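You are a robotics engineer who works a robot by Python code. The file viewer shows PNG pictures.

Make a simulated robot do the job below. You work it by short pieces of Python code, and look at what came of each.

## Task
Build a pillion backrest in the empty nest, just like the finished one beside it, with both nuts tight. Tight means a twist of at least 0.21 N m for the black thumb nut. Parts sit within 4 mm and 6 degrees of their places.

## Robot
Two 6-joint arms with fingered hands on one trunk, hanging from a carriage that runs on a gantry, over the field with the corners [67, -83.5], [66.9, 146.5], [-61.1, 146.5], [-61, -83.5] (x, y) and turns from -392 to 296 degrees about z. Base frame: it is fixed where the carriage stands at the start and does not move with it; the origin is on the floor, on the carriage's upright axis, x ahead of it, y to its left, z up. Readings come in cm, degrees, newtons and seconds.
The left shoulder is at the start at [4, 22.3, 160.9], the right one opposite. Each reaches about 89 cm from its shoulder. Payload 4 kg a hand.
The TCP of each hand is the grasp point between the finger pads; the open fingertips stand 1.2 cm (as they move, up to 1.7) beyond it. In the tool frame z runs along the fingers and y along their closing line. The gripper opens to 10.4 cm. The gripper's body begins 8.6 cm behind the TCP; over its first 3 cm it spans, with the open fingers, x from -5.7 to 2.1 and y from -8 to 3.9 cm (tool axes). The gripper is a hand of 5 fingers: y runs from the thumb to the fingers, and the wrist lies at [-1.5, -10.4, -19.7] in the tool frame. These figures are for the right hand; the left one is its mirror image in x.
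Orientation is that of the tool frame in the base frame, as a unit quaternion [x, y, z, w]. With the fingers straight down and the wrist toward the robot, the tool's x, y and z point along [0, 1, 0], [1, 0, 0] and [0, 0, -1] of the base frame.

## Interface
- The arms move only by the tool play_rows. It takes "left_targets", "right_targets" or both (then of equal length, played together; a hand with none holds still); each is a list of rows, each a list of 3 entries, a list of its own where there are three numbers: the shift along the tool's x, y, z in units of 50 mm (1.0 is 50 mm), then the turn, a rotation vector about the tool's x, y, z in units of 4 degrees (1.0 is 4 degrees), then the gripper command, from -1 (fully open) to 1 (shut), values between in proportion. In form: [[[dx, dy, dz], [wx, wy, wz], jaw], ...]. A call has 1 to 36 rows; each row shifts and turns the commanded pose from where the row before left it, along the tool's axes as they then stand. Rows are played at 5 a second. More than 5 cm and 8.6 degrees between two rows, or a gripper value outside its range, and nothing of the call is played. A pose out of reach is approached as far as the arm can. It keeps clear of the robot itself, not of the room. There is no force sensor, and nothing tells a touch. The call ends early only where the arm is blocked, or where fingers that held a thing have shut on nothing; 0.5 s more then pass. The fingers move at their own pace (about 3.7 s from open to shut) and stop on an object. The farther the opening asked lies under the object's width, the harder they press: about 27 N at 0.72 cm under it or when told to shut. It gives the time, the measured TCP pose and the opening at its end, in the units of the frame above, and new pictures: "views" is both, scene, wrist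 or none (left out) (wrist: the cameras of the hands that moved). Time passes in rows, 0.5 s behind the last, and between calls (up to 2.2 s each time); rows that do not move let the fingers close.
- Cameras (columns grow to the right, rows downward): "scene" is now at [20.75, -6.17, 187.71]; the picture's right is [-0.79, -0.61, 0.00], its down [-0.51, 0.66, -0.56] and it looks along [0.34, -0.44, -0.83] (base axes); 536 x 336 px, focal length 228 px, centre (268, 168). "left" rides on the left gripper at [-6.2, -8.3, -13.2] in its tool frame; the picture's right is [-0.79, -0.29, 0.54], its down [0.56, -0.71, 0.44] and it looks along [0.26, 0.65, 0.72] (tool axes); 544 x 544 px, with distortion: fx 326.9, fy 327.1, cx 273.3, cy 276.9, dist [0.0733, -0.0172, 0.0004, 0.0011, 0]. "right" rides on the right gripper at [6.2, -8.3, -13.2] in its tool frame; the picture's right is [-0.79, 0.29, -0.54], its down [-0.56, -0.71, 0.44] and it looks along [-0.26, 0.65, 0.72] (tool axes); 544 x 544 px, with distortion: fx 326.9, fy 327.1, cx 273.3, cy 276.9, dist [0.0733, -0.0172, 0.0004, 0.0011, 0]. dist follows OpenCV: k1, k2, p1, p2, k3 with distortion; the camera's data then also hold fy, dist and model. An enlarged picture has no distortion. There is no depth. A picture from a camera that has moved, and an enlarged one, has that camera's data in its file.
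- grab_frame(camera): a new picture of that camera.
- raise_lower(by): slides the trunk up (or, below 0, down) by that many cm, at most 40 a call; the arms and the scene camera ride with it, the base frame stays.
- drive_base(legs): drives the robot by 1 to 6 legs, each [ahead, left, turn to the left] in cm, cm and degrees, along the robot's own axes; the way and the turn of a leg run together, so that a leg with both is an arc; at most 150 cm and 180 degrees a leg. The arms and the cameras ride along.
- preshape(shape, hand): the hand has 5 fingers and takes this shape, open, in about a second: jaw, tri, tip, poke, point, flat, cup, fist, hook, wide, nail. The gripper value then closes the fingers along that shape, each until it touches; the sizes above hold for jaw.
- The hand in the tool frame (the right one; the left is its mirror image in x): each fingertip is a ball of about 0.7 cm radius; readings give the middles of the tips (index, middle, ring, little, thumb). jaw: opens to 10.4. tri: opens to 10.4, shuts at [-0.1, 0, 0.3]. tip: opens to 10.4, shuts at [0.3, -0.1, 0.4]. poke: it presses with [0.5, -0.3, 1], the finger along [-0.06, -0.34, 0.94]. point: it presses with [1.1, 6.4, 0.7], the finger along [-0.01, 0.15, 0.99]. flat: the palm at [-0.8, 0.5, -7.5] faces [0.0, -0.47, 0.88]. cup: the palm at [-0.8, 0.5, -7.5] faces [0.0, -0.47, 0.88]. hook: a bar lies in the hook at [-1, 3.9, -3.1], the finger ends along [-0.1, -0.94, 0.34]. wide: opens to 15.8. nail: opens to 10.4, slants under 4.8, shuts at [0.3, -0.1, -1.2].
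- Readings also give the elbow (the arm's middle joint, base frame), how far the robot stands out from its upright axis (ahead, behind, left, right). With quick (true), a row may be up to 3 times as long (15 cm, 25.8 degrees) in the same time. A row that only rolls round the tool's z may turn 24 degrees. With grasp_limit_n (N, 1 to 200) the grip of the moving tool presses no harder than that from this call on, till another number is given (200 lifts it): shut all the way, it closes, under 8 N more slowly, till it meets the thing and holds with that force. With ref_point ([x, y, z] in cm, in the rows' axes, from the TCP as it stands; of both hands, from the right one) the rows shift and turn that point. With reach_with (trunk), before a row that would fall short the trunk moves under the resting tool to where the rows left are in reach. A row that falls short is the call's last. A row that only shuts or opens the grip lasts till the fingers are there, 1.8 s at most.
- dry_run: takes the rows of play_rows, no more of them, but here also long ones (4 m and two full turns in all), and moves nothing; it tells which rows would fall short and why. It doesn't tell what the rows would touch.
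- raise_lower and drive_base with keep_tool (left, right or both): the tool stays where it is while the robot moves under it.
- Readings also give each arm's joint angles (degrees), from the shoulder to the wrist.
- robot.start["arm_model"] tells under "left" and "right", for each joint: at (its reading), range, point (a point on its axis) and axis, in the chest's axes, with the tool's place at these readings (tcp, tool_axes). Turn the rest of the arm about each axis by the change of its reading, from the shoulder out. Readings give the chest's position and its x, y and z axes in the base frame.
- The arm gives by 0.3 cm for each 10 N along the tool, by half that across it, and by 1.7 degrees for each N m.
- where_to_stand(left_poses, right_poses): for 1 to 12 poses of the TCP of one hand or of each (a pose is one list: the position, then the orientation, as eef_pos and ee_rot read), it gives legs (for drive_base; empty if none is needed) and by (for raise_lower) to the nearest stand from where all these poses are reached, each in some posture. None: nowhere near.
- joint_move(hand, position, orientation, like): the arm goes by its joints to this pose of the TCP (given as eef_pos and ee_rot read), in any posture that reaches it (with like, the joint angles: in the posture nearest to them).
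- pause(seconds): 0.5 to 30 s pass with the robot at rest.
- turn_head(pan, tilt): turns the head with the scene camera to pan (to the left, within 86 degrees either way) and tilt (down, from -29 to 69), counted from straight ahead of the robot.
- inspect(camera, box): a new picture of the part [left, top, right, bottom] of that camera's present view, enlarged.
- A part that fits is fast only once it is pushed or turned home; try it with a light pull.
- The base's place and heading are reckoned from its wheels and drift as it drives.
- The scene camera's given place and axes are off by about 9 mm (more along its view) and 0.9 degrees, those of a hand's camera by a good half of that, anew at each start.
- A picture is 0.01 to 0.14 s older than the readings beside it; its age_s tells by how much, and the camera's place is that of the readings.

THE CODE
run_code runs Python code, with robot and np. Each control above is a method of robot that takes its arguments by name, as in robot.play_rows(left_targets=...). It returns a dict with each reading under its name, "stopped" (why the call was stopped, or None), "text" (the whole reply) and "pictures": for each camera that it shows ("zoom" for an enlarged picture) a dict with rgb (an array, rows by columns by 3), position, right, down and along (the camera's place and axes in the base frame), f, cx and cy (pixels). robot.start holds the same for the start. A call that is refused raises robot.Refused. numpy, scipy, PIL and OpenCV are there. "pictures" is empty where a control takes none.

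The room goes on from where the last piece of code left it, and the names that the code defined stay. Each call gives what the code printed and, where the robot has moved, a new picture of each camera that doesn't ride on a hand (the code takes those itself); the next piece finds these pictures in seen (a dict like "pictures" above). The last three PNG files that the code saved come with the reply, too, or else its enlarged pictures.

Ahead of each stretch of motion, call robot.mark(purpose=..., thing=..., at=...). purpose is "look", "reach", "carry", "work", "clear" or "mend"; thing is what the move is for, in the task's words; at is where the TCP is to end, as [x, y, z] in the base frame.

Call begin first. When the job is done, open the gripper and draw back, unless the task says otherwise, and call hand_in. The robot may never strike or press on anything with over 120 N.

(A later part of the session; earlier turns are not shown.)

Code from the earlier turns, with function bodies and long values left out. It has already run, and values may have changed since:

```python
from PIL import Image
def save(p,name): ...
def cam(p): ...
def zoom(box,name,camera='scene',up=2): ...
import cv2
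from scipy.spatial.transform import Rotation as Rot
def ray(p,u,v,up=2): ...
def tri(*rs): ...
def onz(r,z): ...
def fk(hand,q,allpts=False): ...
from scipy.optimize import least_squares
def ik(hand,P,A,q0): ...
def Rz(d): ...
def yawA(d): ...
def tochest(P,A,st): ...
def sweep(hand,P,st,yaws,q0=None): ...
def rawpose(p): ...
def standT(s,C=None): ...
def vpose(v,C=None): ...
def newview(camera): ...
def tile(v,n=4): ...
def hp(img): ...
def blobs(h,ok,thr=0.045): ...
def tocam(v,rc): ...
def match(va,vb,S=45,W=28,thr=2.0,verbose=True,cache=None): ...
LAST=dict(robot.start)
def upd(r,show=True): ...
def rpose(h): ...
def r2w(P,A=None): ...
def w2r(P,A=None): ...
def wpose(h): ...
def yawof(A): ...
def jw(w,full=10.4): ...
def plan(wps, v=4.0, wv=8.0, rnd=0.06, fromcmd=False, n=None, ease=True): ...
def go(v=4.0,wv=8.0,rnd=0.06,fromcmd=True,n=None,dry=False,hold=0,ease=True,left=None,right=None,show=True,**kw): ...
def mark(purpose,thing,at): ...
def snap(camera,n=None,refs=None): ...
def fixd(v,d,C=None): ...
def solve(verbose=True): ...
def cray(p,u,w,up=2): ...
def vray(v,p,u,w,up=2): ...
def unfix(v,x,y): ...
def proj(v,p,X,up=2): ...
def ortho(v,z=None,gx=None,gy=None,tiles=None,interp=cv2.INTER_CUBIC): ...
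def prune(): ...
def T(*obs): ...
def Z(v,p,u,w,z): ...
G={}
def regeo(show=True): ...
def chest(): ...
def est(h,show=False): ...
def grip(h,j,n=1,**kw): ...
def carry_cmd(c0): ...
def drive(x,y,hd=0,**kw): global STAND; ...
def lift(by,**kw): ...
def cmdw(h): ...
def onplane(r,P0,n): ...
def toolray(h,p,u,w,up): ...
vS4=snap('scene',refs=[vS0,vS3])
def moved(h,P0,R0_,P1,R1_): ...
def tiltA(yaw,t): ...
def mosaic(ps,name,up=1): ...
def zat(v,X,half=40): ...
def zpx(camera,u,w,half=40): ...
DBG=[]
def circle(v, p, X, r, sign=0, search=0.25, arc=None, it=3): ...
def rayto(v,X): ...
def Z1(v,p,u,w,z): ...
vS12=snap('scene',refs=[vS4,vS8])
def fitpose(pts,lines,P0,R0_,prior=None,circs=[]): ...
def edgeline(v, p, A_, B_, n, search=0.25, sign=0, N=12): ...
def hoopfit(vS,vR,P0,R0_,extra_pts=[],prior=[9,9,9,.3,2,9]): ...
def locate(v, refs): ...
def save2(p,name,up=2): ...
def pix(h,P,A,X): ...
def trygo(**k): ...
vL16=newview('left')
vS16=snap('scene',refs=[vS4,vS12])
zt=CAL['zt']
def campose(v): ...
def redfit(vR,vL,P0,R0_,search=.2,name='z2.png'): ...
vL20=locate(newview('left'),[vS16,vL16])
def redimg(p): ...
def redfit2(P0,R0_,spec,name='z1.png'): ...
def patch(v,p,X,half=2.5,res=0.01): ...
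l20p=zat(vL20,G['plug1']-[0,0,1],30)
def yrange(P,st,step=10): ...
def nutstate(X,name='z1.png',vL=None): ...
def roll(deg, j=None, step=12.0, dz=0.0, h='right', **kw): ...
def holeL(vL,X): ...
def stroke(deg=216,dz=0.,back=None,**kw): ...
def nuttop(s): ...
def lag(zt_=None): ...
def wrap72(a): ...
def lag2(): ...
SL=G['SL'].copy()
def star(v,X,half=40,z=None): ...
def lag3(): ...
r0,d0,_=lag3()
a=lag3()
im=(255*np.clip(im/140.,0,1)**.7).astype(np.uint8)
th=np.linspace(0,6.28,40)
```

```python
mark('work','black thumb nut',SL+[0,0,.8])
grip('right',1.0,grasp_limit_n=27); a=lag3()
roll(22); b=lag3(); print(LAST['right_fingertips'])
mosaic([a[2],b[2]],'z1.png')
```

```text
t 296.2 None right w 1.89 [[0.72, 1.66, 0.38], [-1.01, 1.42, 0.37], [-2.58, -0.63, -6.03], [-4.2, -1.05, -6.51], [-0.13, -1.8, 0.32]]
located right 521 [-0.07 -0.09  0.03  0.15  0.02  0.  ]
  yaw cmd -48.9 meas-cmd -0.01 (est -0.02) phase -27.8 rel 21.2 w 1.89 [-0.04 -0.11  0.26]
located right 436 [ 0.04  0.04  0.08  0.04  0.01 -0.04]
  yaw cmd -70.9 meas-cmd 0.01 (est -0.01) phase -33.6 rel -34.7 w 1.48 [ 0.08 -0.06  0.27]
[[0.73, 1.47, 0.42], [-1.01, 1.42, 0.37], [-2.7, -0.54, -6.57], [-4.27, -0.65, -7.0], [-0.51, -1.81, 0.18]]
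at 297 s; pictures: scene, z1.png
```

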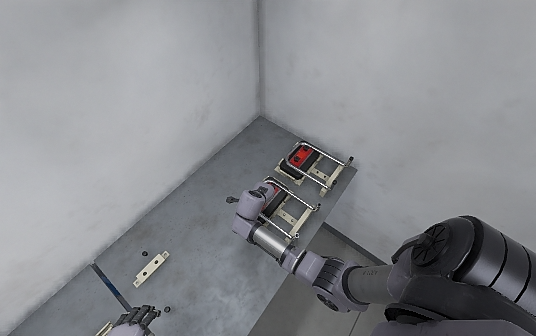

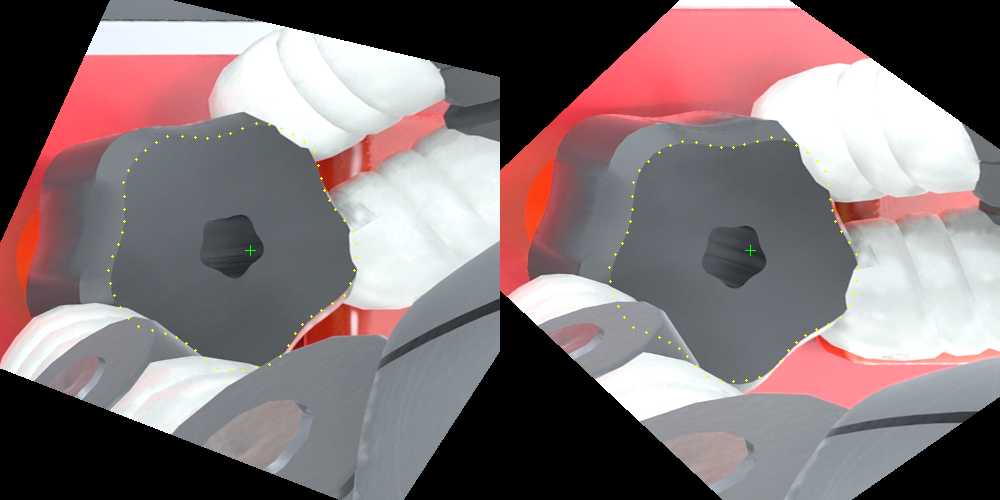

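```python
mark('clear','black thumb nut',SL+[0,0,5])
q0=LAST['right_joint angles']
grip('right',jw(4.0)); a=lag3(); print(q0,LAST['right_joint angles'])
s=nutstate(SL); X=nuttop(s)
```

```text
t 299.0 None right w 4.07 [[0.77, 2.72, 0.43], [-0.96, 2.72, 0.44], [-2.66, -0.77, -5.65], [-4.2, -0.99, -6.22], [-0.07, -2.78, 0.36]]
located right 455 [-0.04 -0.06  0.15  0.03 -0.06 -0.08]
  yaw cmd -70.9 meas-cmd -0.25 (est -0.21) phase -34.5 rel -35.3 w 4.07 [ 0.   -0.07  0.28]
[6.0, -1.4, 0.0, 76.1, -39.1, -72.6, 80.2] [6.2, -1.4, 0.0, 76.1, -39.0, -72.9, 80.3]
located right 449 [-0.04 -0.06  0.15  0.02 -0.06 -0.09]
tcp [ 65.14 -70.69  93.09] -cmd [ 0.   -0.07  0.29] yaw -71.18 cmd -70.93 tilt [ 0.19 -0.88]
nut [ 65.22 -70.49  93.25] phase -34.5 rel -35.3 r 0.96 in tool [ 0.14 -0.17 -0.16]
top on axis [ 65.18 -70.65  93.02] 0.01 gap to plate -0.13
located left 501 [-0.07  0.04 -0.02  0.02  0.03 -0.07]
Traceback (most recent call last):
  File "code91", line 5, in <module>
    s=nutstate(SL); X=nuttop(s)
                      ~~~~~~^^^
  File "code74", line 8, in nuttop
    X,e,k=min(c,key=lambda t:t[1]+.2*np.linalg.norm(t[0]-Xa)); print('=> nut top',X,'%.2f'%e,st_[k,4],'gap %.2f'%(X[2]-93.13))
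          ~~~^^^^^^^^^^^^^^^^^^^^^^^^^^^^^^^^^^^^^^^^^^^^^^^^
ValueError: min() iterable argument is empty
at 299 s; pictures: scene, z1.png
```

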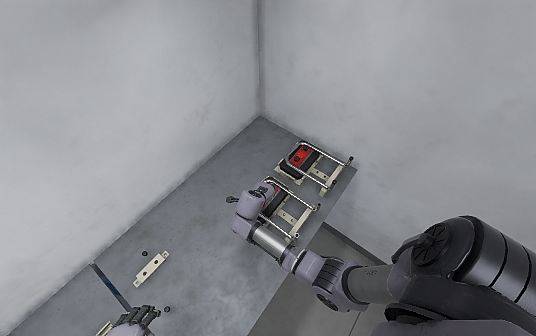

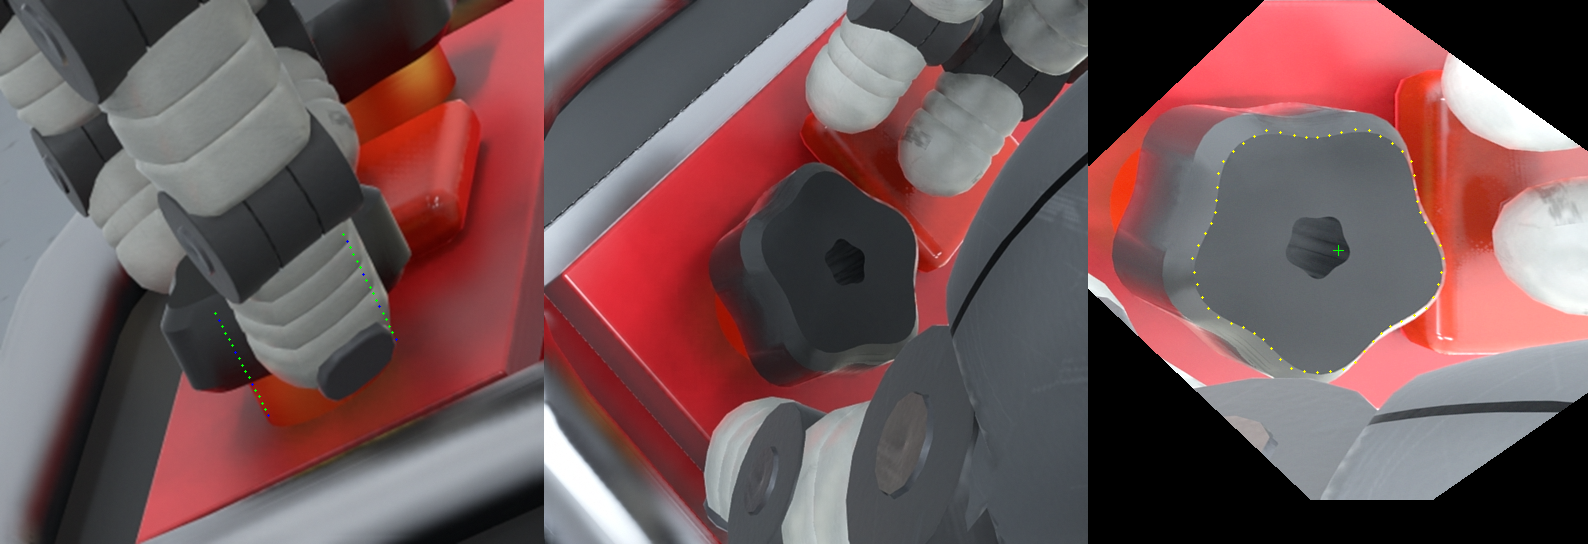

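```python
mark('work','black thumb nut',SL+[0,0,.8])
P,A=cmdw('right')
trygo(right=[(P+[0,.04,-.1],Rz(33)@A,jw(4.0))],show=False)
grip('right',1.0,grasp_limit_n=25); a=lag3()
roll(22); b=lag3(); print(LAST['right_fingertips'])
mosaic([a[2],b[2]],'z1.png')
```

```text
t 302.6 None right w 2.2 [[0.65, 1.73, 0.26], [-0.97, 1.57, 0.28], [-2.59, -0.68, -6.04], [-4.27, -1.01, -6.55], [-0.01, -1.81, 0.3]]
located right 466 [ 0.01 -0.05  0.09  0.06  0.05 -0.04]
  yaw cmd -37.9 meas-cmd -0.28 (est -0.25) phase -34.0 rel 4.2 w 2.2 [ 0.02 -0.04  0.19]
located right 517 [-0.06 -0.05 -0.01 -0.05 -0.   -0.03]
  yaw cmd -59.9 meas-cmd 0.05 (est 0.08) phase -35.7 rel 24.2 w 1.9 [-0.05 -0.04  0.17]
[[0.65, 1.73, 0.26], [-1.06, 1.46, 0.37], [-2.65, -0.57, -6.66], [-4.33, -0.71, -7.06], [-0.39, -1.68, 0.22]]
at 304 s; pictures: scene, z1.png
```

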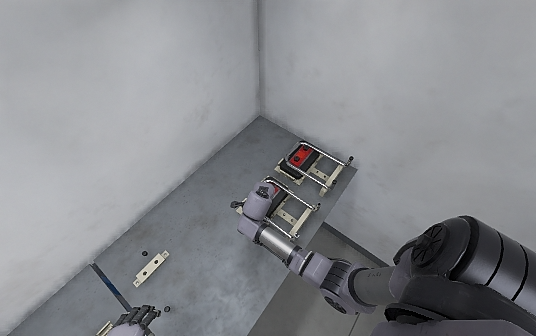

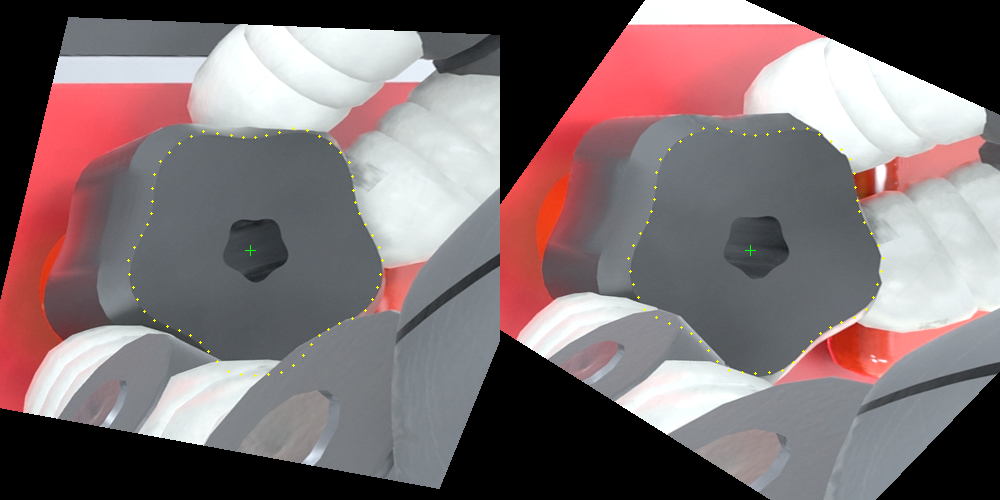

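```python
roll(15); c=lag3(); print(LAST['right_fingertips'],LAST['right_joint angles'])
mosaic([b[2],c[2],zpx('right',270,345,75)],'z1.png')
```

```text
located right 396 [-0.03  0.05  0.07  0.01  0.   -0.07]
  yaw cmd -74.9 meas-cmd 0.61 (est 0.59) phase 29.1 rel 31.4 w 1.83 [-0.1  -0.05  0.19]
[[0.65, 1.73, 0.26], [-1.05, 1.42, 0.2], [-2.65, -0.57, -6.66], [-4.33, -0.71, -7.06], [-0.35, -1.83, 0.17]] [7.0, -1.6, 0.0, 74.7, -39.5, -74.5, 83.2]
at 305 s; pictures: scene, z1.png
```

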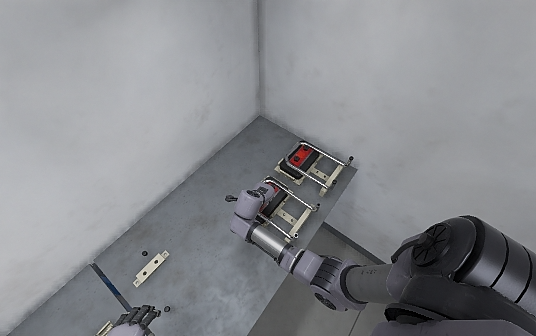

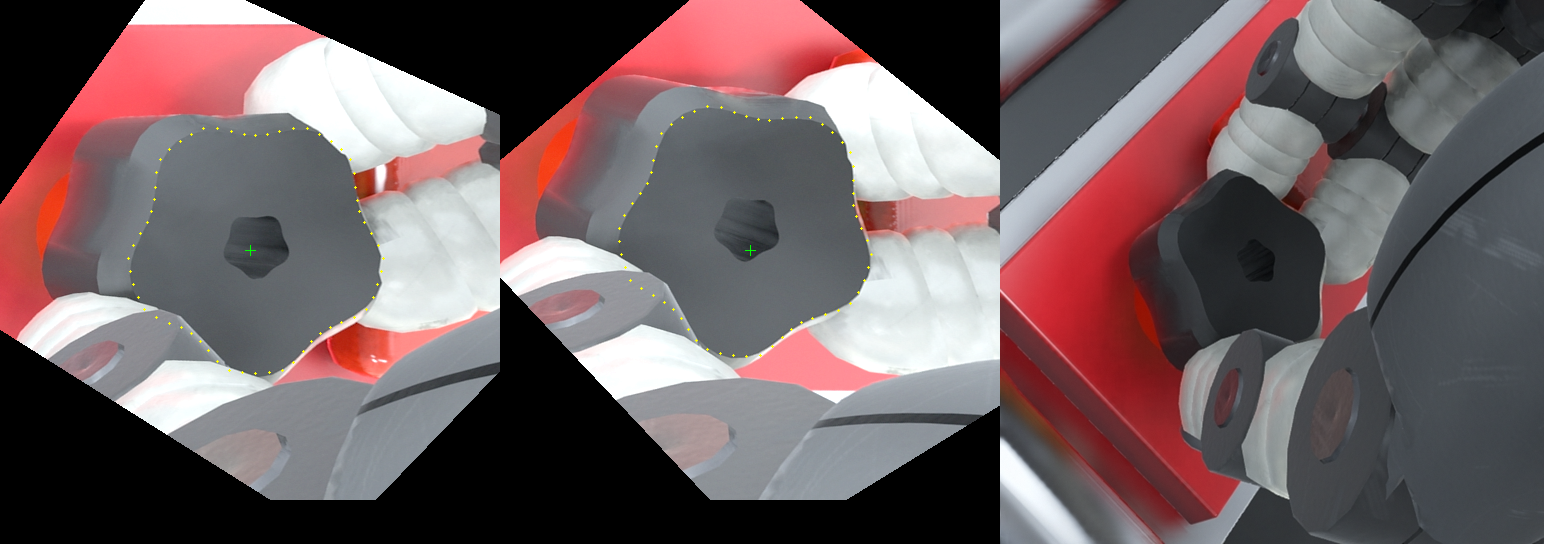

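```python
mark('clear','black thumb nut',SL+[0,0,5])
grip('right',jw(4.0)); a=lag3()
K1=np.array([66.32,-22.93,zt+2.2]); K2=np.array([87.45,-29.2,zt+2.2])
P,A=cmdw('right'); c0=chest()[0]; off=np.array([14,-7,c0[2]])-c0
mark('reach','end plug',K1)
trygo(right=[(P+[0,0,3.3],A,jw(4.0)),(P+[2,8,3.8],yawA(-30),jw(3.2)),(K1+[0,0,4.5]-off,yawA(25),jw(3.2))],v=[1.5,4,4],wv=8.4,rnd=.03,show=False)
vS40=locate(newview('scene'),[vS16]); vL40=locate(newview('left'),[vS16,vL16]); s40=zat(vS40,np.array([57,-86,91.]),62); save2(s40,'z1.png')
DBG.clear(); TB={}
for k,X in(('L',[45.3,-66.9,96.85]),('R',[45.2,-81.9,96.85])):
    X=np.array(X); TB[k],r_=circle(vS40,zat(vS40,X,20),X,.8,sign=-1,search=.5); print(k,TB[k],r_)
mosaic(DBG,'z2.png')
drive(14,-7)
vR41=locate(newview('right'),[vS16,vS4]); vL41=newview('left')
mosaic([vL41['full'],vR41['full'],patch(vR41,zat(vR41,K1,45),K1)],'r.png'); print(campose(vR41)[0],cmdw('right')[0],campose(vR41)[1][:,2]*57.3)
```

```text
t 307.0 None right w 4.18 [[0.77, 2.74, 0.43], [-0.97, 2.72, 0.4], [-2.66, -0.64, -5.54], [-4.15, -1.0, -6.18], [0.01, -2.9, 0.2]]
located right 385 [-0.08 -0.04  0.06  0.02 -0.07 -0.02]
  yaw cmd -74.9 meas-cmd -0.07 (est -0.10) phase 29.2 rel 32.2 w 4.18 [-0.03 -0.12  0.31]
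located scene 1025 [ 0. -0. -0. -0.  0.  0.]
located left 686 [-0.07  0.04 -0.02  0.02  0.04 -0.07]
L [ 45.38 -66.63  96.85] 0.7993881559755512
R [ 45.14 -81.61  96.85] 0.789244646944716
t 313.9 stopped None
  left world [ 55.91   6.35 105.11] yaw -57.7 z [ 11.37 -18.25] w 3.7 q [-7.2, 4.3, 0.0, 118.1, 52.3, -74.7, -53.5]
  right world [ 66.37 -22.89  91.73] yaw 24.9 z [ 0.17 -0.79] w 3.12 q [9.1, -8.7, 0.0, 79.6, 7.0, -55.0, -28.2]
  base [13.81, -7.21, 0.5] chest [13.99, -7.01, 149.93]
located right 140 [-0.04  0.09  0.05  0.02  0.04  0.08]
[ 66.36 -22.9   91.69] [ 66.33 -22.8   91.73] [  0.14  -0.79 -57.29]
at 314 s; pictures: scene, z1.png, z2.png, r.png
```

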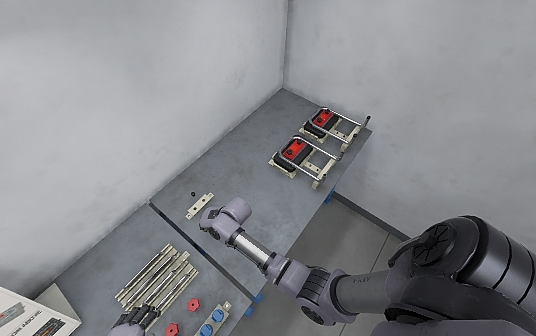

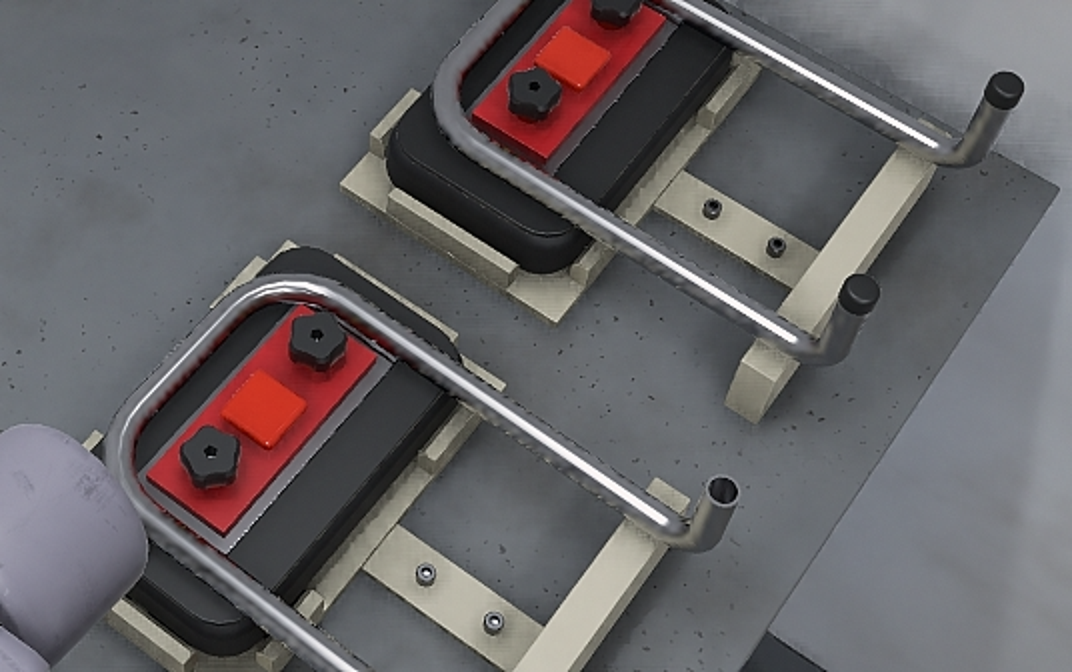

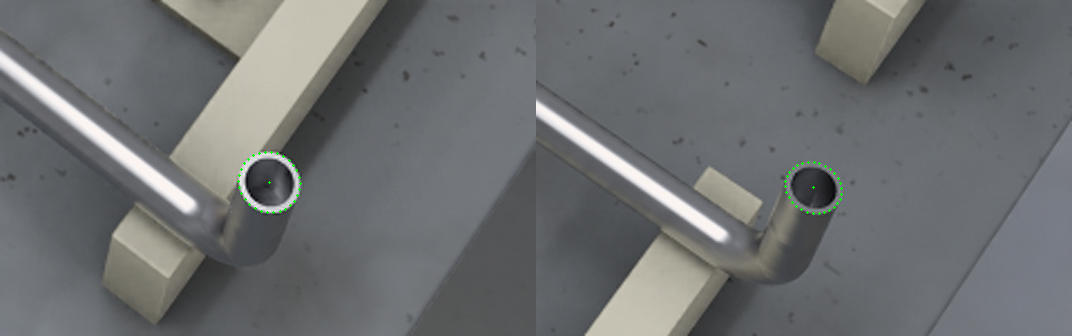

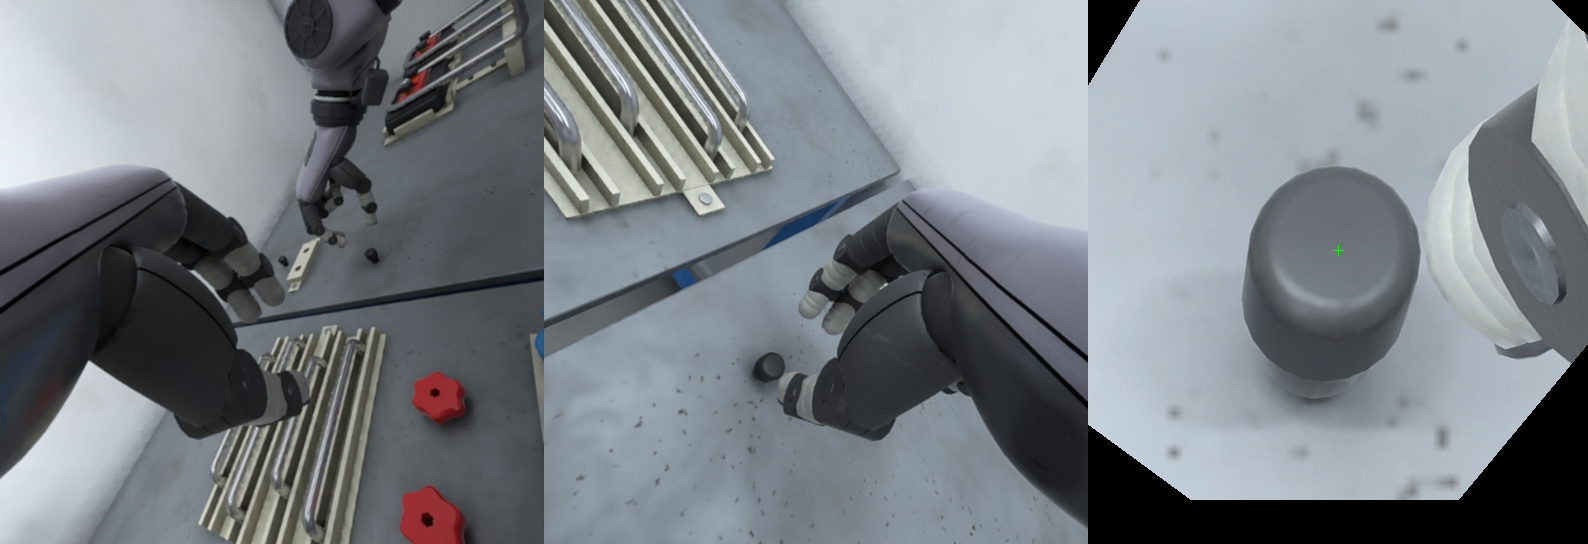

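```python
K1=K1+[.05,.03,0]
Pa,Aa=campose(vR41); Pc,Ac=cmdw('right'); bias=Pa-Pc; Dc=Ac@Aa.T
A=Dc@yawA(25); KT=np.array([-.1,.05,0]); Pg=np.r_[K1[:2],zt+2.03]-yawA(25)@KT-bias
trygo(right=[(Pg+[0,0,2],A,jw(3.2)),(Pg,A,jw(3.2))],v=1.3,show=False)
vR42=locate(newview('right'),[vS16,vR41]); P,A_=campose(vR42); print(P,A_.T@(K1-P),A_[:,2]*57.3,LAST['right_fingertips'])
pt=patch(vR42,zat(vR42,K1,45),K1); g=pt['rgb'][200:300,200:300,2].mean(); print(g)
locate(vL41,[vS16,vS4])
a0=zat(vL41,K1-[0,0,.7],22)
if g<140: grip('right',1.0,grasp_limit_n=7)
vR43=locate(newview('right'),[vS16,vR41]); r43=zat(vR43,K1,50); l43=zat(vL41,K1-[0,0,.7],22)
mosaic([a0,l43,r43],'z1.png'); mosaic([pt,patch(vR43,r43,K1)],'z2.png')
```

```text
located right 111 [-0.03  0.01 -0.01  0.01 -0.06 -0.01]
[ 66.34 -22.89  87.08] [-0.02  0.02 -0.15] [  0.26  -0.1  -57.3 ] [[0.77, 2.32, 0.35], [-1.04, 2.26, 0.38], [-2.62, -0.67, -5.56], [-4.15, -1.0, -6.18], [0.0, -2.36, 0.34]]
111.4158
located left 540 [-0.09 -0.03  0.13 -0.01  0.07 -0.01]
t 317.7 None right w 0.97 [[0.62, 1.03, 0.36], [-0.94, 1.12, 0.45], [-2.56, -0.66, -5.95], [-4.17, -1.03, -6.5], [0.08, -1.58, 0.3]]
located right 129 [-0.05  0.05 -0.02  0.02  0.03 -0.01]
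at 318 s; pictures: scene, z1.png, z2.png
```

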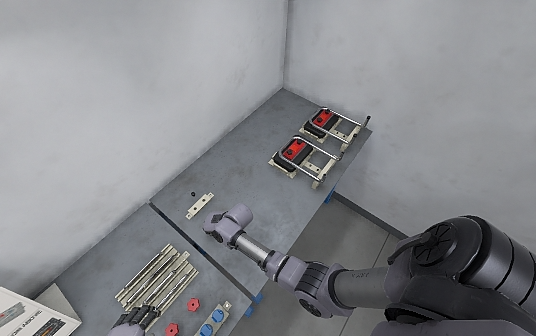

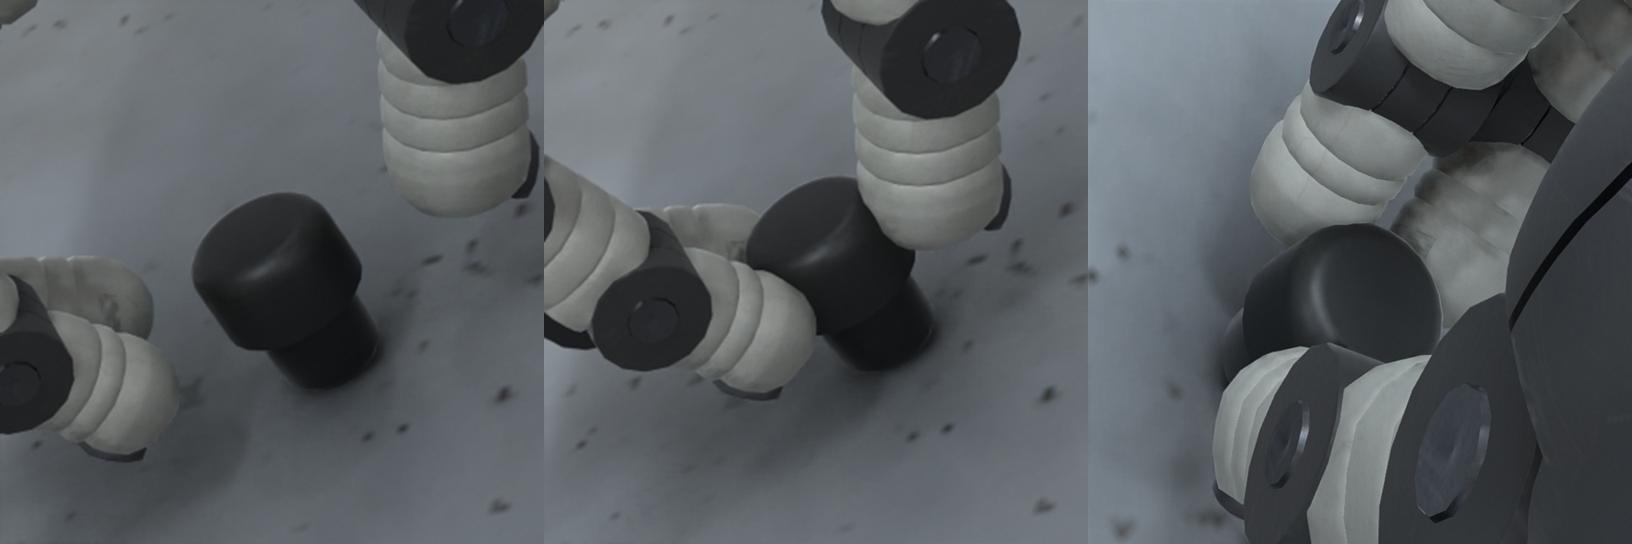

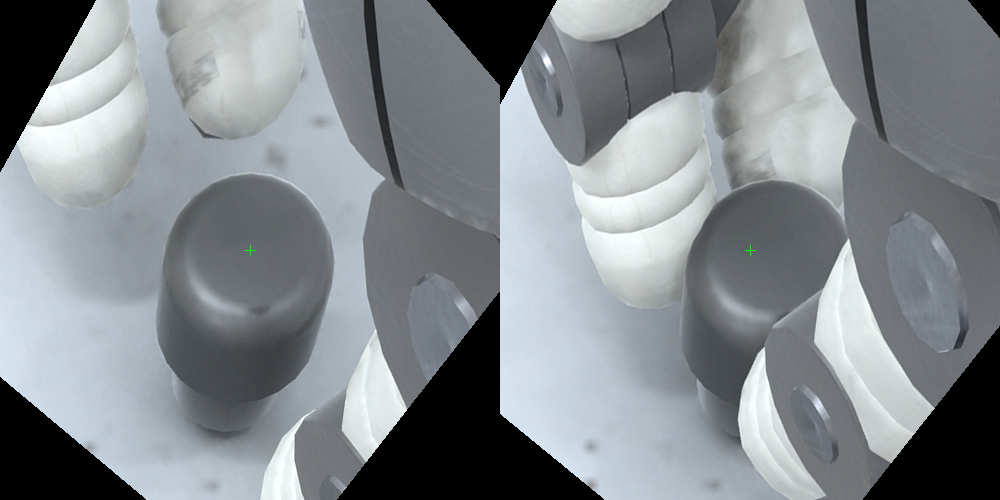

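```python
grip('right',1.0,grasp_limit_n=20)
l44=zat(vL41,K1-[0,0,.7],22); r44=zat(vR43,K1,50); mosaic([l43,l44,r44],'z2.png')
assert LAST['right_width']>.5
KT=A_.T@(K1+[-.08,-.22,0]-P); print(KT)
P,A=cmdw('right'); c0=chest()[0]; off=np.array([6,-42,c0[2]])-c0
mark('carry','end plug',TB['R']+[0,0,1])
P2=TB['R']+[0,0,3.4]-A@np.r_[KT[:2],0]
trygo(right=[(P+[0,0,3.5],A,1),(P+[-4,-7,10],A,1),(P2-off,A,1)],v=[1.5,4,4],rnd=.05,show=False)
print(LAST['right_fingertips'],LAST['right_width'])
assert LAST['right_width']>.5
drive(6,-42)
vR45=locate(newview('right'),[vS16,vS12]); VL=vL45=locate(newview('left'),[vS16,vL16]); vS45=locate(newview('scene'),[vS16]); P,A=campose(vR45); print(P,A[:,2]*57.3,yawof(A),cmdw('right')[0])
def bright(p,k=150,g=.65): q=dict(p); q['rgb']=255*np.clip(np.asarray(p['rgb'],float)/k,0,1)**g; return q
l45=zat(vL45,TB['R']+[0,0,1.7],22); save2(bright(l45),'z1.png'); r45=zat(vR45,TB['R']+[0,0,2],65); s45=zat(vS45,TB['R']+[0,0,1.5],20); mosaic([bright(r45),bright(s45)],'z3.png')
```

```text
t 318.4 None right w 0.76 [[0.62, 0.9, 0.44], [-0.99, 0.88, 0.34], [-2.73, -0.47, -6.37], [-4.17, -0.73, -6.87], [-0.02, -1.48, 0.27]]
[-0.18 -0.14 -0.15]
[[0.62, 0.9, 0.44], [-1.01, 1.06, 0.45], [-2.75, -0.41, -6.45], [-4.32, -0.67, -7.09], [-0.02, -1.48, 0.27]] 0.68
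t 324.0 stopped None
  left world [ 48.07 -28.75 104.98] yaw -57.7 z [ 11.48 -18.22] w 3.7 q [-7.2, 4.3, 0.0, 118.1, 52.3, -74.7, -53.5]
  right world [ 45.37 -81.28 100.61] yaw 24.9 z [ 0.13 -0.22] w 0.69 q [-20.1, 42.2, 0.0, 112.6, 46.3, -50.6, -12.1]
  base [6.16, -42.63, 1.0] chest [6.1, -42.06, 149.95]
located right 664 [-0.03  0.09  0.01 -0.04 -0.02 -0.02]
located left 662 [-0.12  0.06  0.08  0.05  0.05  0.01]
located scene 916 [-0.    0.   -0.01 -0.   -0.    0.  ]
[ 45.34 -81.3  100.57] [  0.23  -0.08 -57.3 ] 24.972004647505795 [ 45.37 -81.35 100.26]
at 324 s; pictures: scene, z2.png, z1.png, z3.png
```

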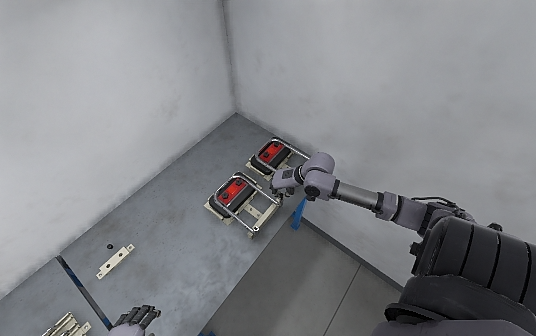

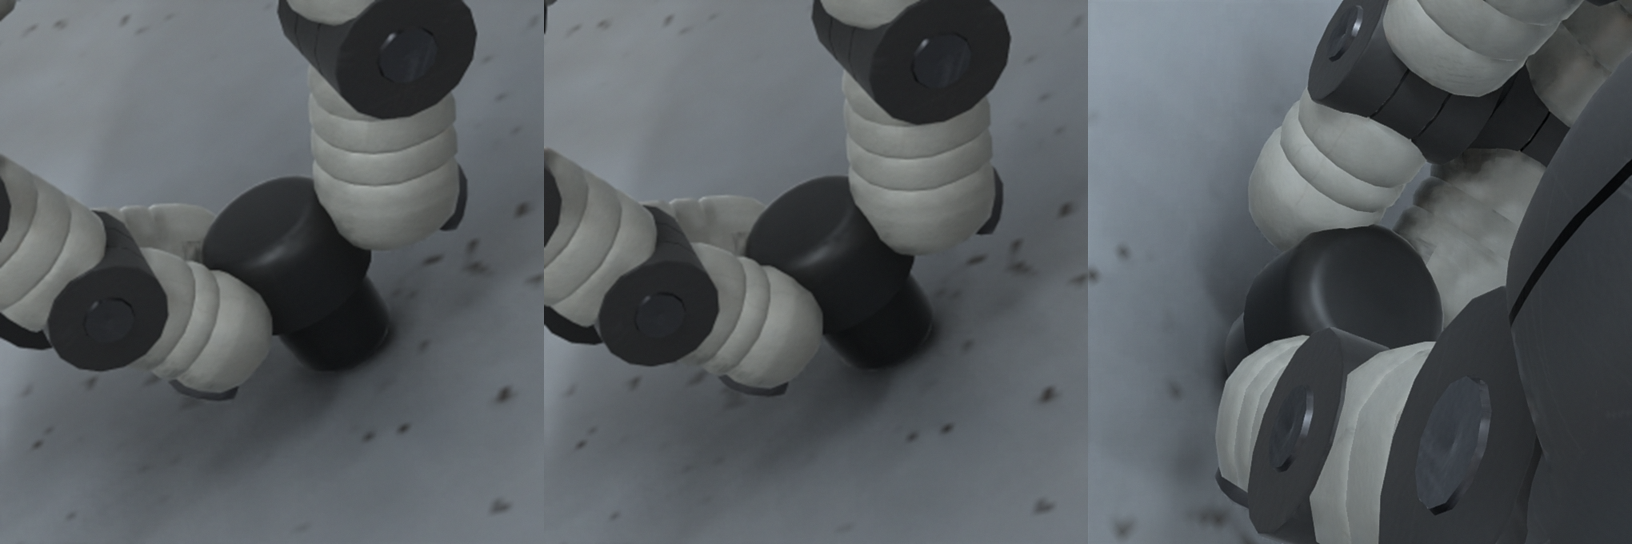

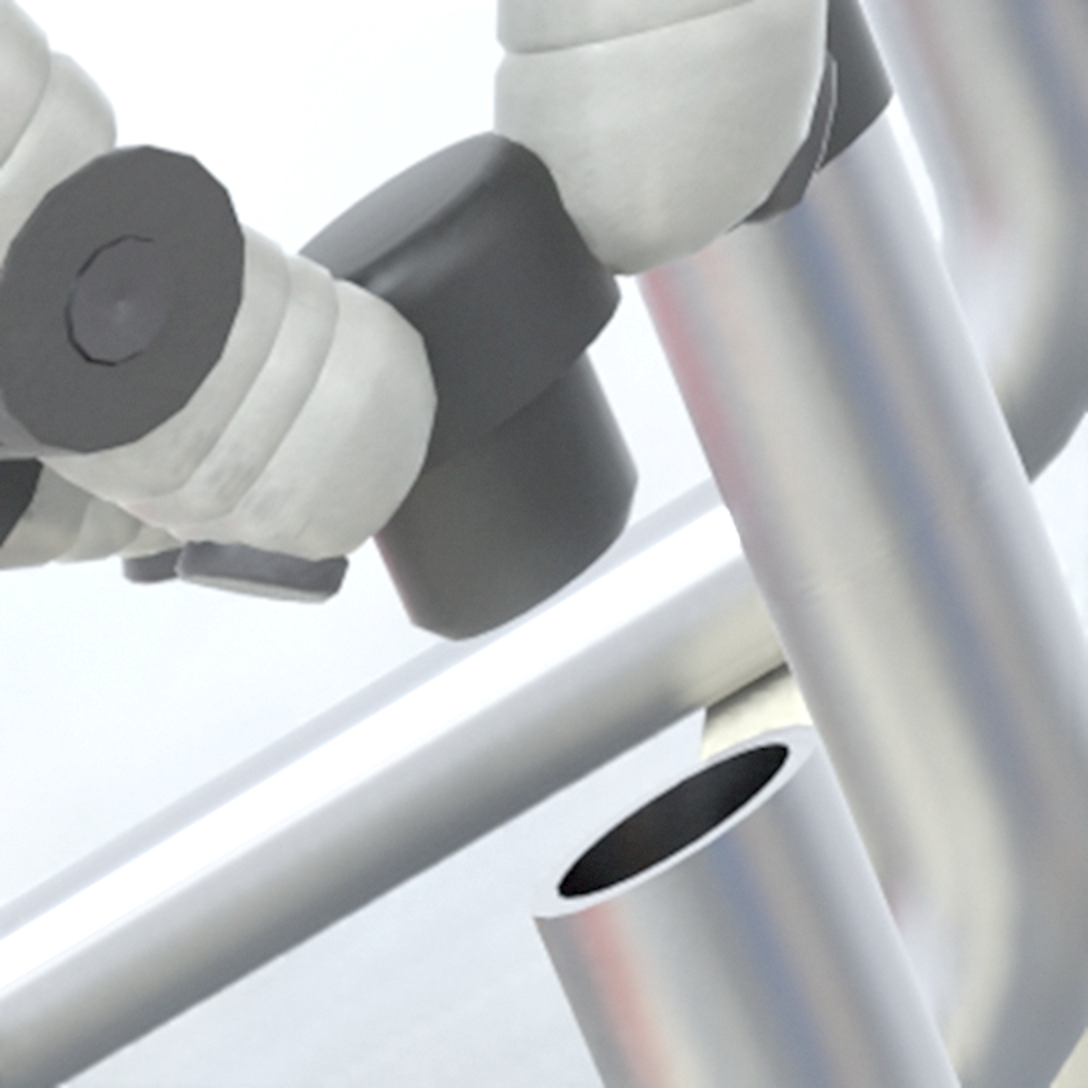

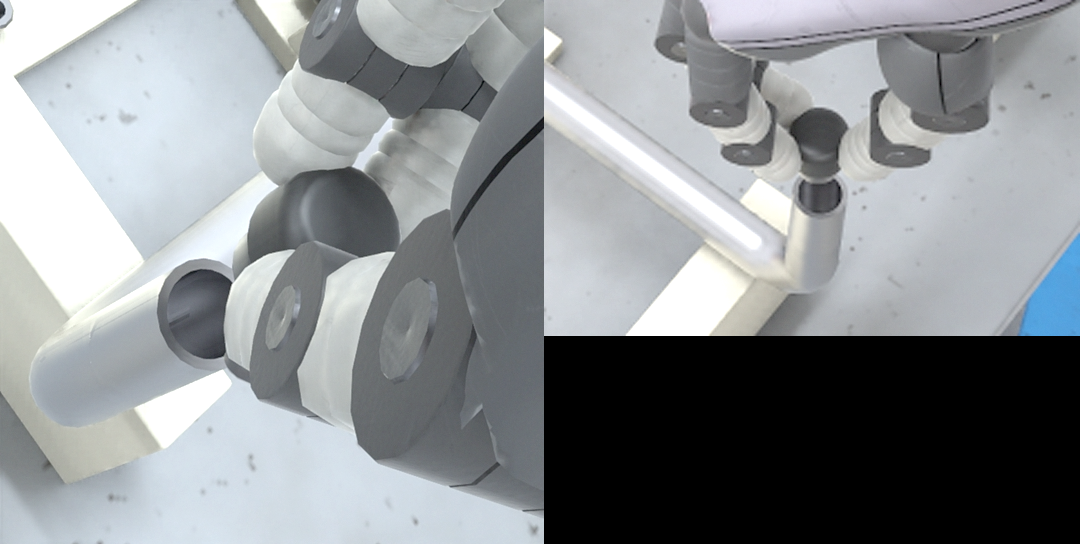

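```python
def plugsdf(Xl,pr):
    rc_,hc_,rs_=pr; r=np.hypot(Xl[:,0],Xl[:,1]); z=Xl[:,2]; f=.25
    dx=r-(rc_-f); dz=z-(2.2-f); cap=np.maximum(np.hypot(np.maximum(dx,0),np.maximum(dz,0))+np.minimum(np.maximum(dx,dz),0)-f,hc_-z)
    stem=np.maximum.reduce([r-rs_,-z,z-1.5,(r-(rs_-.12))*.85-z*.53])
    return np.minimum(cap,stem)
def plugfit(rays,B0,free=True):
    def f(x):
        Rm=Rot.from_rotvec(np.radians([x[3],x[4],0])).as_matrix(); B=B0+x[:3]; out=[]
        for o,d in rays:
            t=(B+[0,0,1.1]-o)@d+np.linspace(-1.8,1.8,1441); out.append(plugsdf((o+np.outer(t,d)-B)@Rm,x[5:]).min())
        return np.r_[out,x[3:5]*.004,(x[5:]-[.87,1.2,.63])*.3]
    s=least_squares(f,[0,0,0,0,0,.87,1.2,.63],diff_step=None,x_scale=[1,1,1,30,30,1,1,1],jac='3-point'); x=s.x
    print('plug bottom',B0+x[:3],'tilt',x[3:5],'shape',x[5:],'rms %.3f'%np.sqrt((s.fun**2).mean())); return B0+x[:3],Rot.from_rotvec(np.radians([x[3],x[4],0])).as_matrix()
rays=[vray(vL45,l45,*uv) for uv in[(377,540),(412,622),(457,640),(520,615),(590,568),(625,530),(637,478),(590,360),(620,295),(600,333),(492,133),(440,152),(360,200),(304,250)]]+[vray(vR45,r45,*uv,1) for uv in[(248,235),(256,205),(272,189),(372,178),(392,205),(399,235),(234,268),(240,250)]]
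B,Rp=plugfit(rays,P+A@(KT+[0,0,2.2])); print('from grip',P+A@(KT+[0,0,2.2]))
DBG.clear(); c1,r1=circle(vR45,r45,TB['R'],.8,search=.12,arc=(60,240)); c2,r2=circle(vL45,l45,Z(vL45,l45,674,821,96.85),.64,sign=1,search=.1)
M,e=tri(rayto(vR45,c1),rayto(vL45,c2),rayto(vS40,TB['R'])); print(c1,r1,c2,r2,M,e)
mosaic(DBG,'z1.png')
print('nest centre',(G['nFL']+G['nNR'])/2)
```

```text
plug bottom [ 45.32 -81.61  98.48] tilt [-5.97 -0.74] shape [0.87 1.18 0.61] rms 0.011
from grip [ 45.3  -81.53  98.52]
[ 45.15 -81.63  96.85] 0.7953628197272152 [ 45.15 -81.6   96.85] 0.633912578597189 [ 45.15 -81.62  96.84] 0.012605259060440478
nest centre [ 65.22 -74.46  85.81]
at 324 s; pictures: z1.png
```

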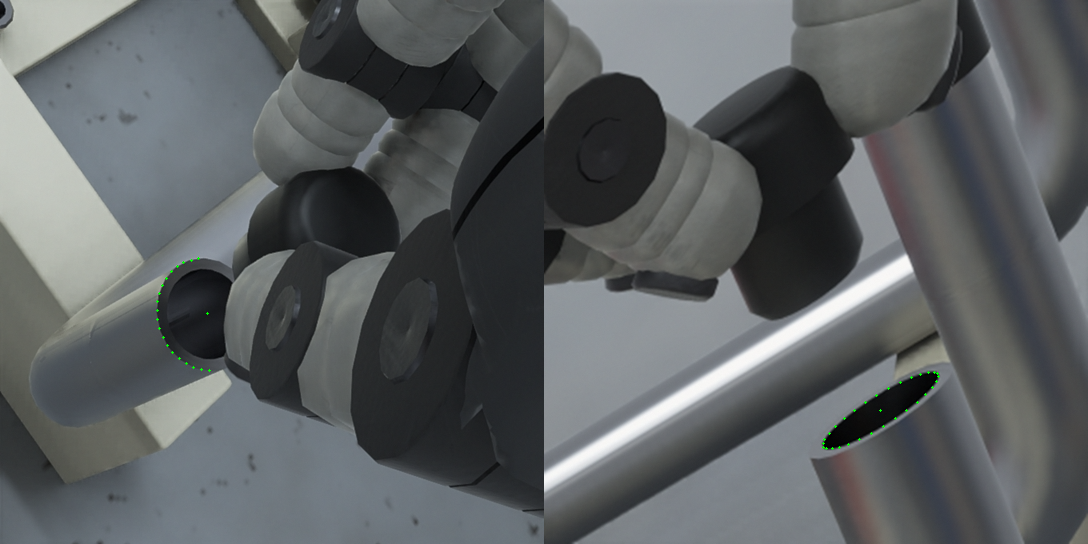

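```python
def contour_rays(v,z,B0,thr,Rm=np.eye(3),N=60,name=None):
    a=cv2.GaussianBlur(np.asarray(z['rgb'],np.float32).mean(2),(0,0),1.2); m=(a<thr).astype(np.uint8); u,w=proj(v,z,B0+[0,0,1.3],1)[0]
    n,lab=cv2.connectedComponents(cv2.morphologyEx(m,cv2.MORPH_OPEN,np.ones((5,5),np.uint8))); return lab
u,w=proj(vR43,vR43['full'],K1,1)[0]; r46=robot.inspect(camera='right',box=[int(u-50),int(w-50),int(u+50),int(w+50)])['pictures']['zoom']
mosaic([bright(r43),bright(r44),bright(r46)],'z1.png'); save2(bright(l44),'z2.png')
```

```text
at 324 s; pictures: z1.png, z2.png
```

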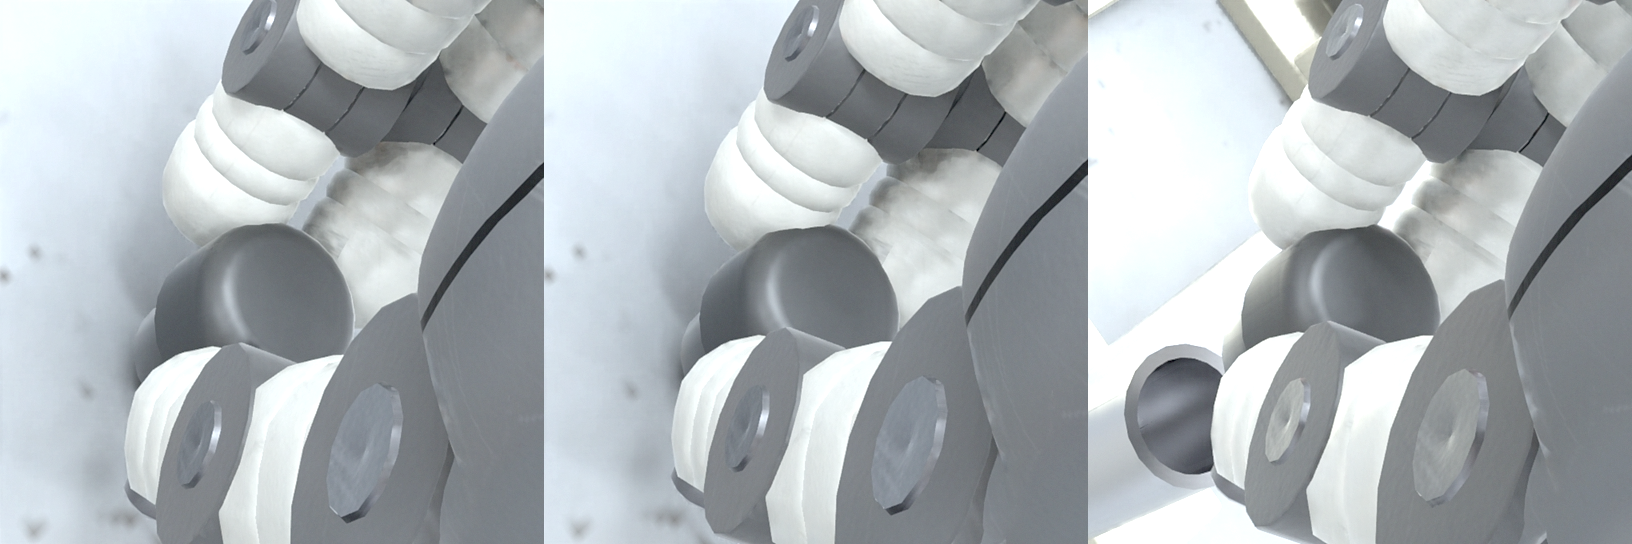

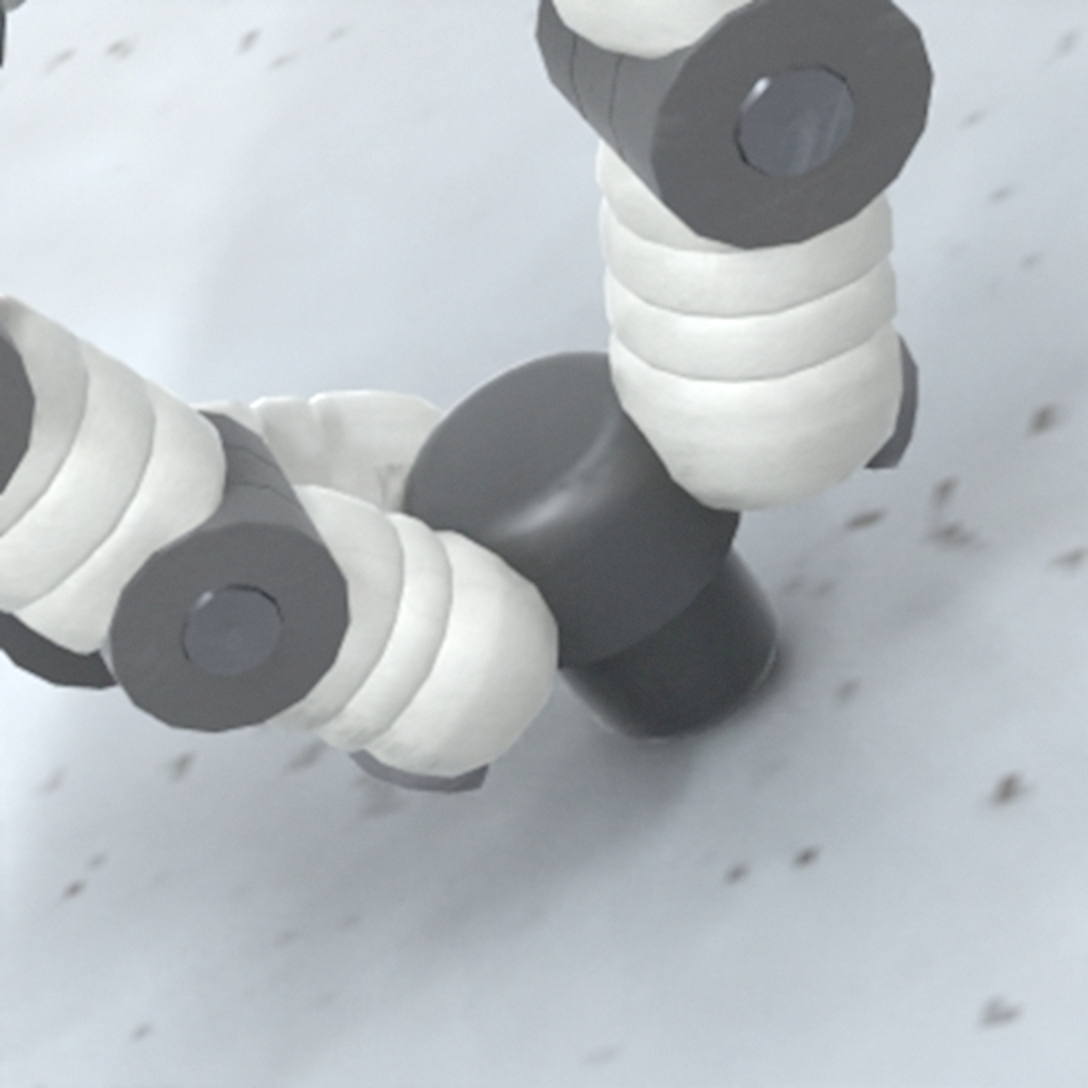

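```python
B=np.array([45.31,-81.57,98.5]); Pc,Ac=cmdw('right'); dd=np.r_[(M-B)[:2],0]; biasP=P-Pc
mark('work','end plug',M+[0,0,.85])
seatP=Pc+dd+[0,0,M[2]-1.18-B[2]]
trygo(right=[(Pc+dd+[0,0,M[2]+.35-B[2]],Ac,1),(seatP-[0,0,.25],Ac,1)],v=[.5,.25],rnd=.02)
def plugstate(M,name='z1.png'):
    vR=locate(newview('right'),[vS16,vS12]); P,A=campose(vR); Pc,Ac=cmdw('right'); print('tcp',P,'-cmd-bias',P-Pc-biasP,'tilt',A[:2,2]*57.3,'w',LAST['right_width'],[LAST['right_fingertips'][i] for i in(0,1,4)])
    z=zat(VL,M+[0,0,.5],22); mosaic([bright(z),bright(zpx('right',272,350,50))],name); return z
z=plugstate(M)
```

```text
t 326.8 stopped None
  left world [ 48.03 -28.84 104.96] yaw -57.7 z [ 11.48 -18.22] w 3.7 q [-7.2, 4.3, 0.0, 118.0, 52.3, -74.7, -53.6]
  right world [ 45.2  -81.48  97.94] yaw 25.2 z [ 0.19 -0.12] w 0.76 q [-18.7, 38.3, 0.0, 108.4, 46.1, -49.9, -17.2]
  base [6.15, -42.68, 1.0] chest [6.22, -42.01, 149.93]
   right meas-cmd [-0.02 -0.08  0.77] [-0.91 -0.33 -0.23]
located right 610 [-0.07 -0.04 -0.02 -0.    0.03 -0.04]
tcp [ 45.26 -81.45  97.98] -cmd-bias [ 0.07 -0.09  0.49] tilt [ 0.34 -0.08] w 0.76 [[0.6, 0.74, 0.35], [-0.95, 0.92, 0.32], [-0.11, -1.32, 0.36]]
at 327 s; pictures: scene, z1.png
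```

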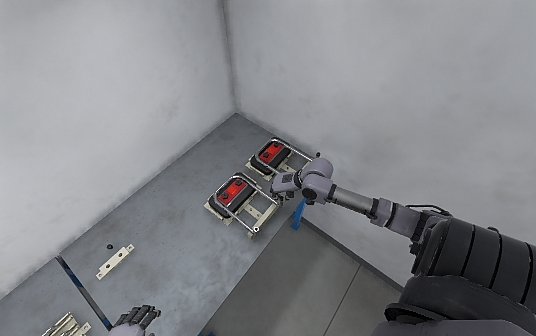

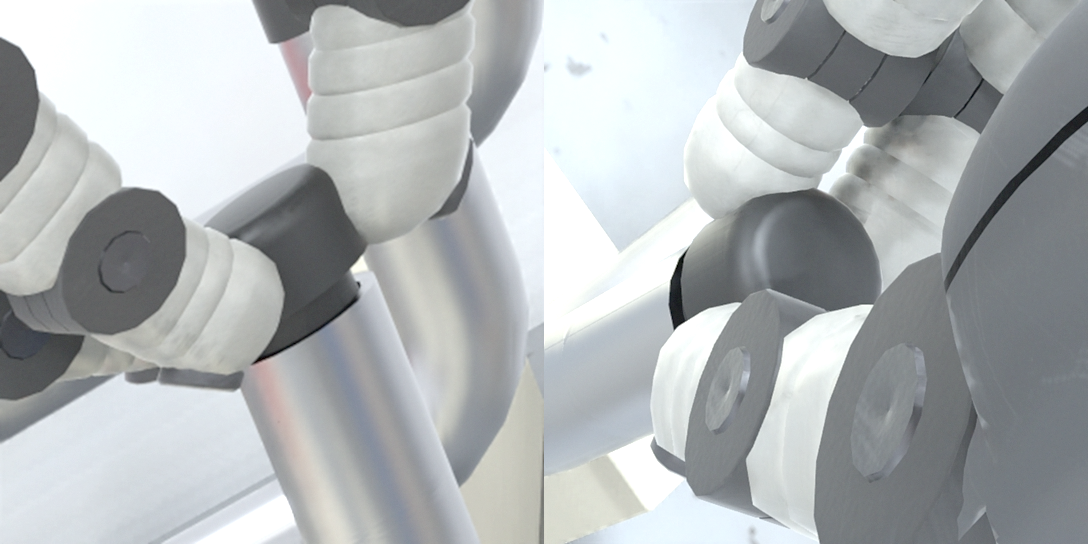

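```python
Pc,Ac=cmdw('right')
trygo(right=[(Pc-[0,0,.7],Ac,1)],n=5,grasp_limit_n=27)
z=plugstate(M)
```

```text
t 328.0 stopped None
  left world [ 48.   -28.88 104.94] yaw -57.7 z [ 11.4  -18.35] w 3.7 q [-7.2, 4.3, 0.0, 118.0, 52.3, -74.7, -53.6]
  right world [ 45.29 -81.42  97.52] yaw 25.2 z [ 0.29 -0.18] w 0.67 q [-18.3, 37.5, 0.0, 107.6, 46.1, -49.9, -18.2]
  base [6.14, -42.68, 1.0] chest [6.2, -42.04, 149.93]
   right meas-cmd [ 0.07 -0.02  1.05] [-0.98 -0.43 -0.23]
located right 599 [-0.09 -0.03 -0.02 -0.02 -0.02 -0.  ]
tcp [ 45.29 -81.45  97.55] -cmd-bias [ 0.11 -0.09  0.76] tilt [ 0.36 -0.1 ] w 0.67 [[0.6, 0.74, 0.35], [-0.99, 0.79, 0.3], [-0.07, -1.4, 0.3]]
at 328 s; pictures: scene, z1.png
```

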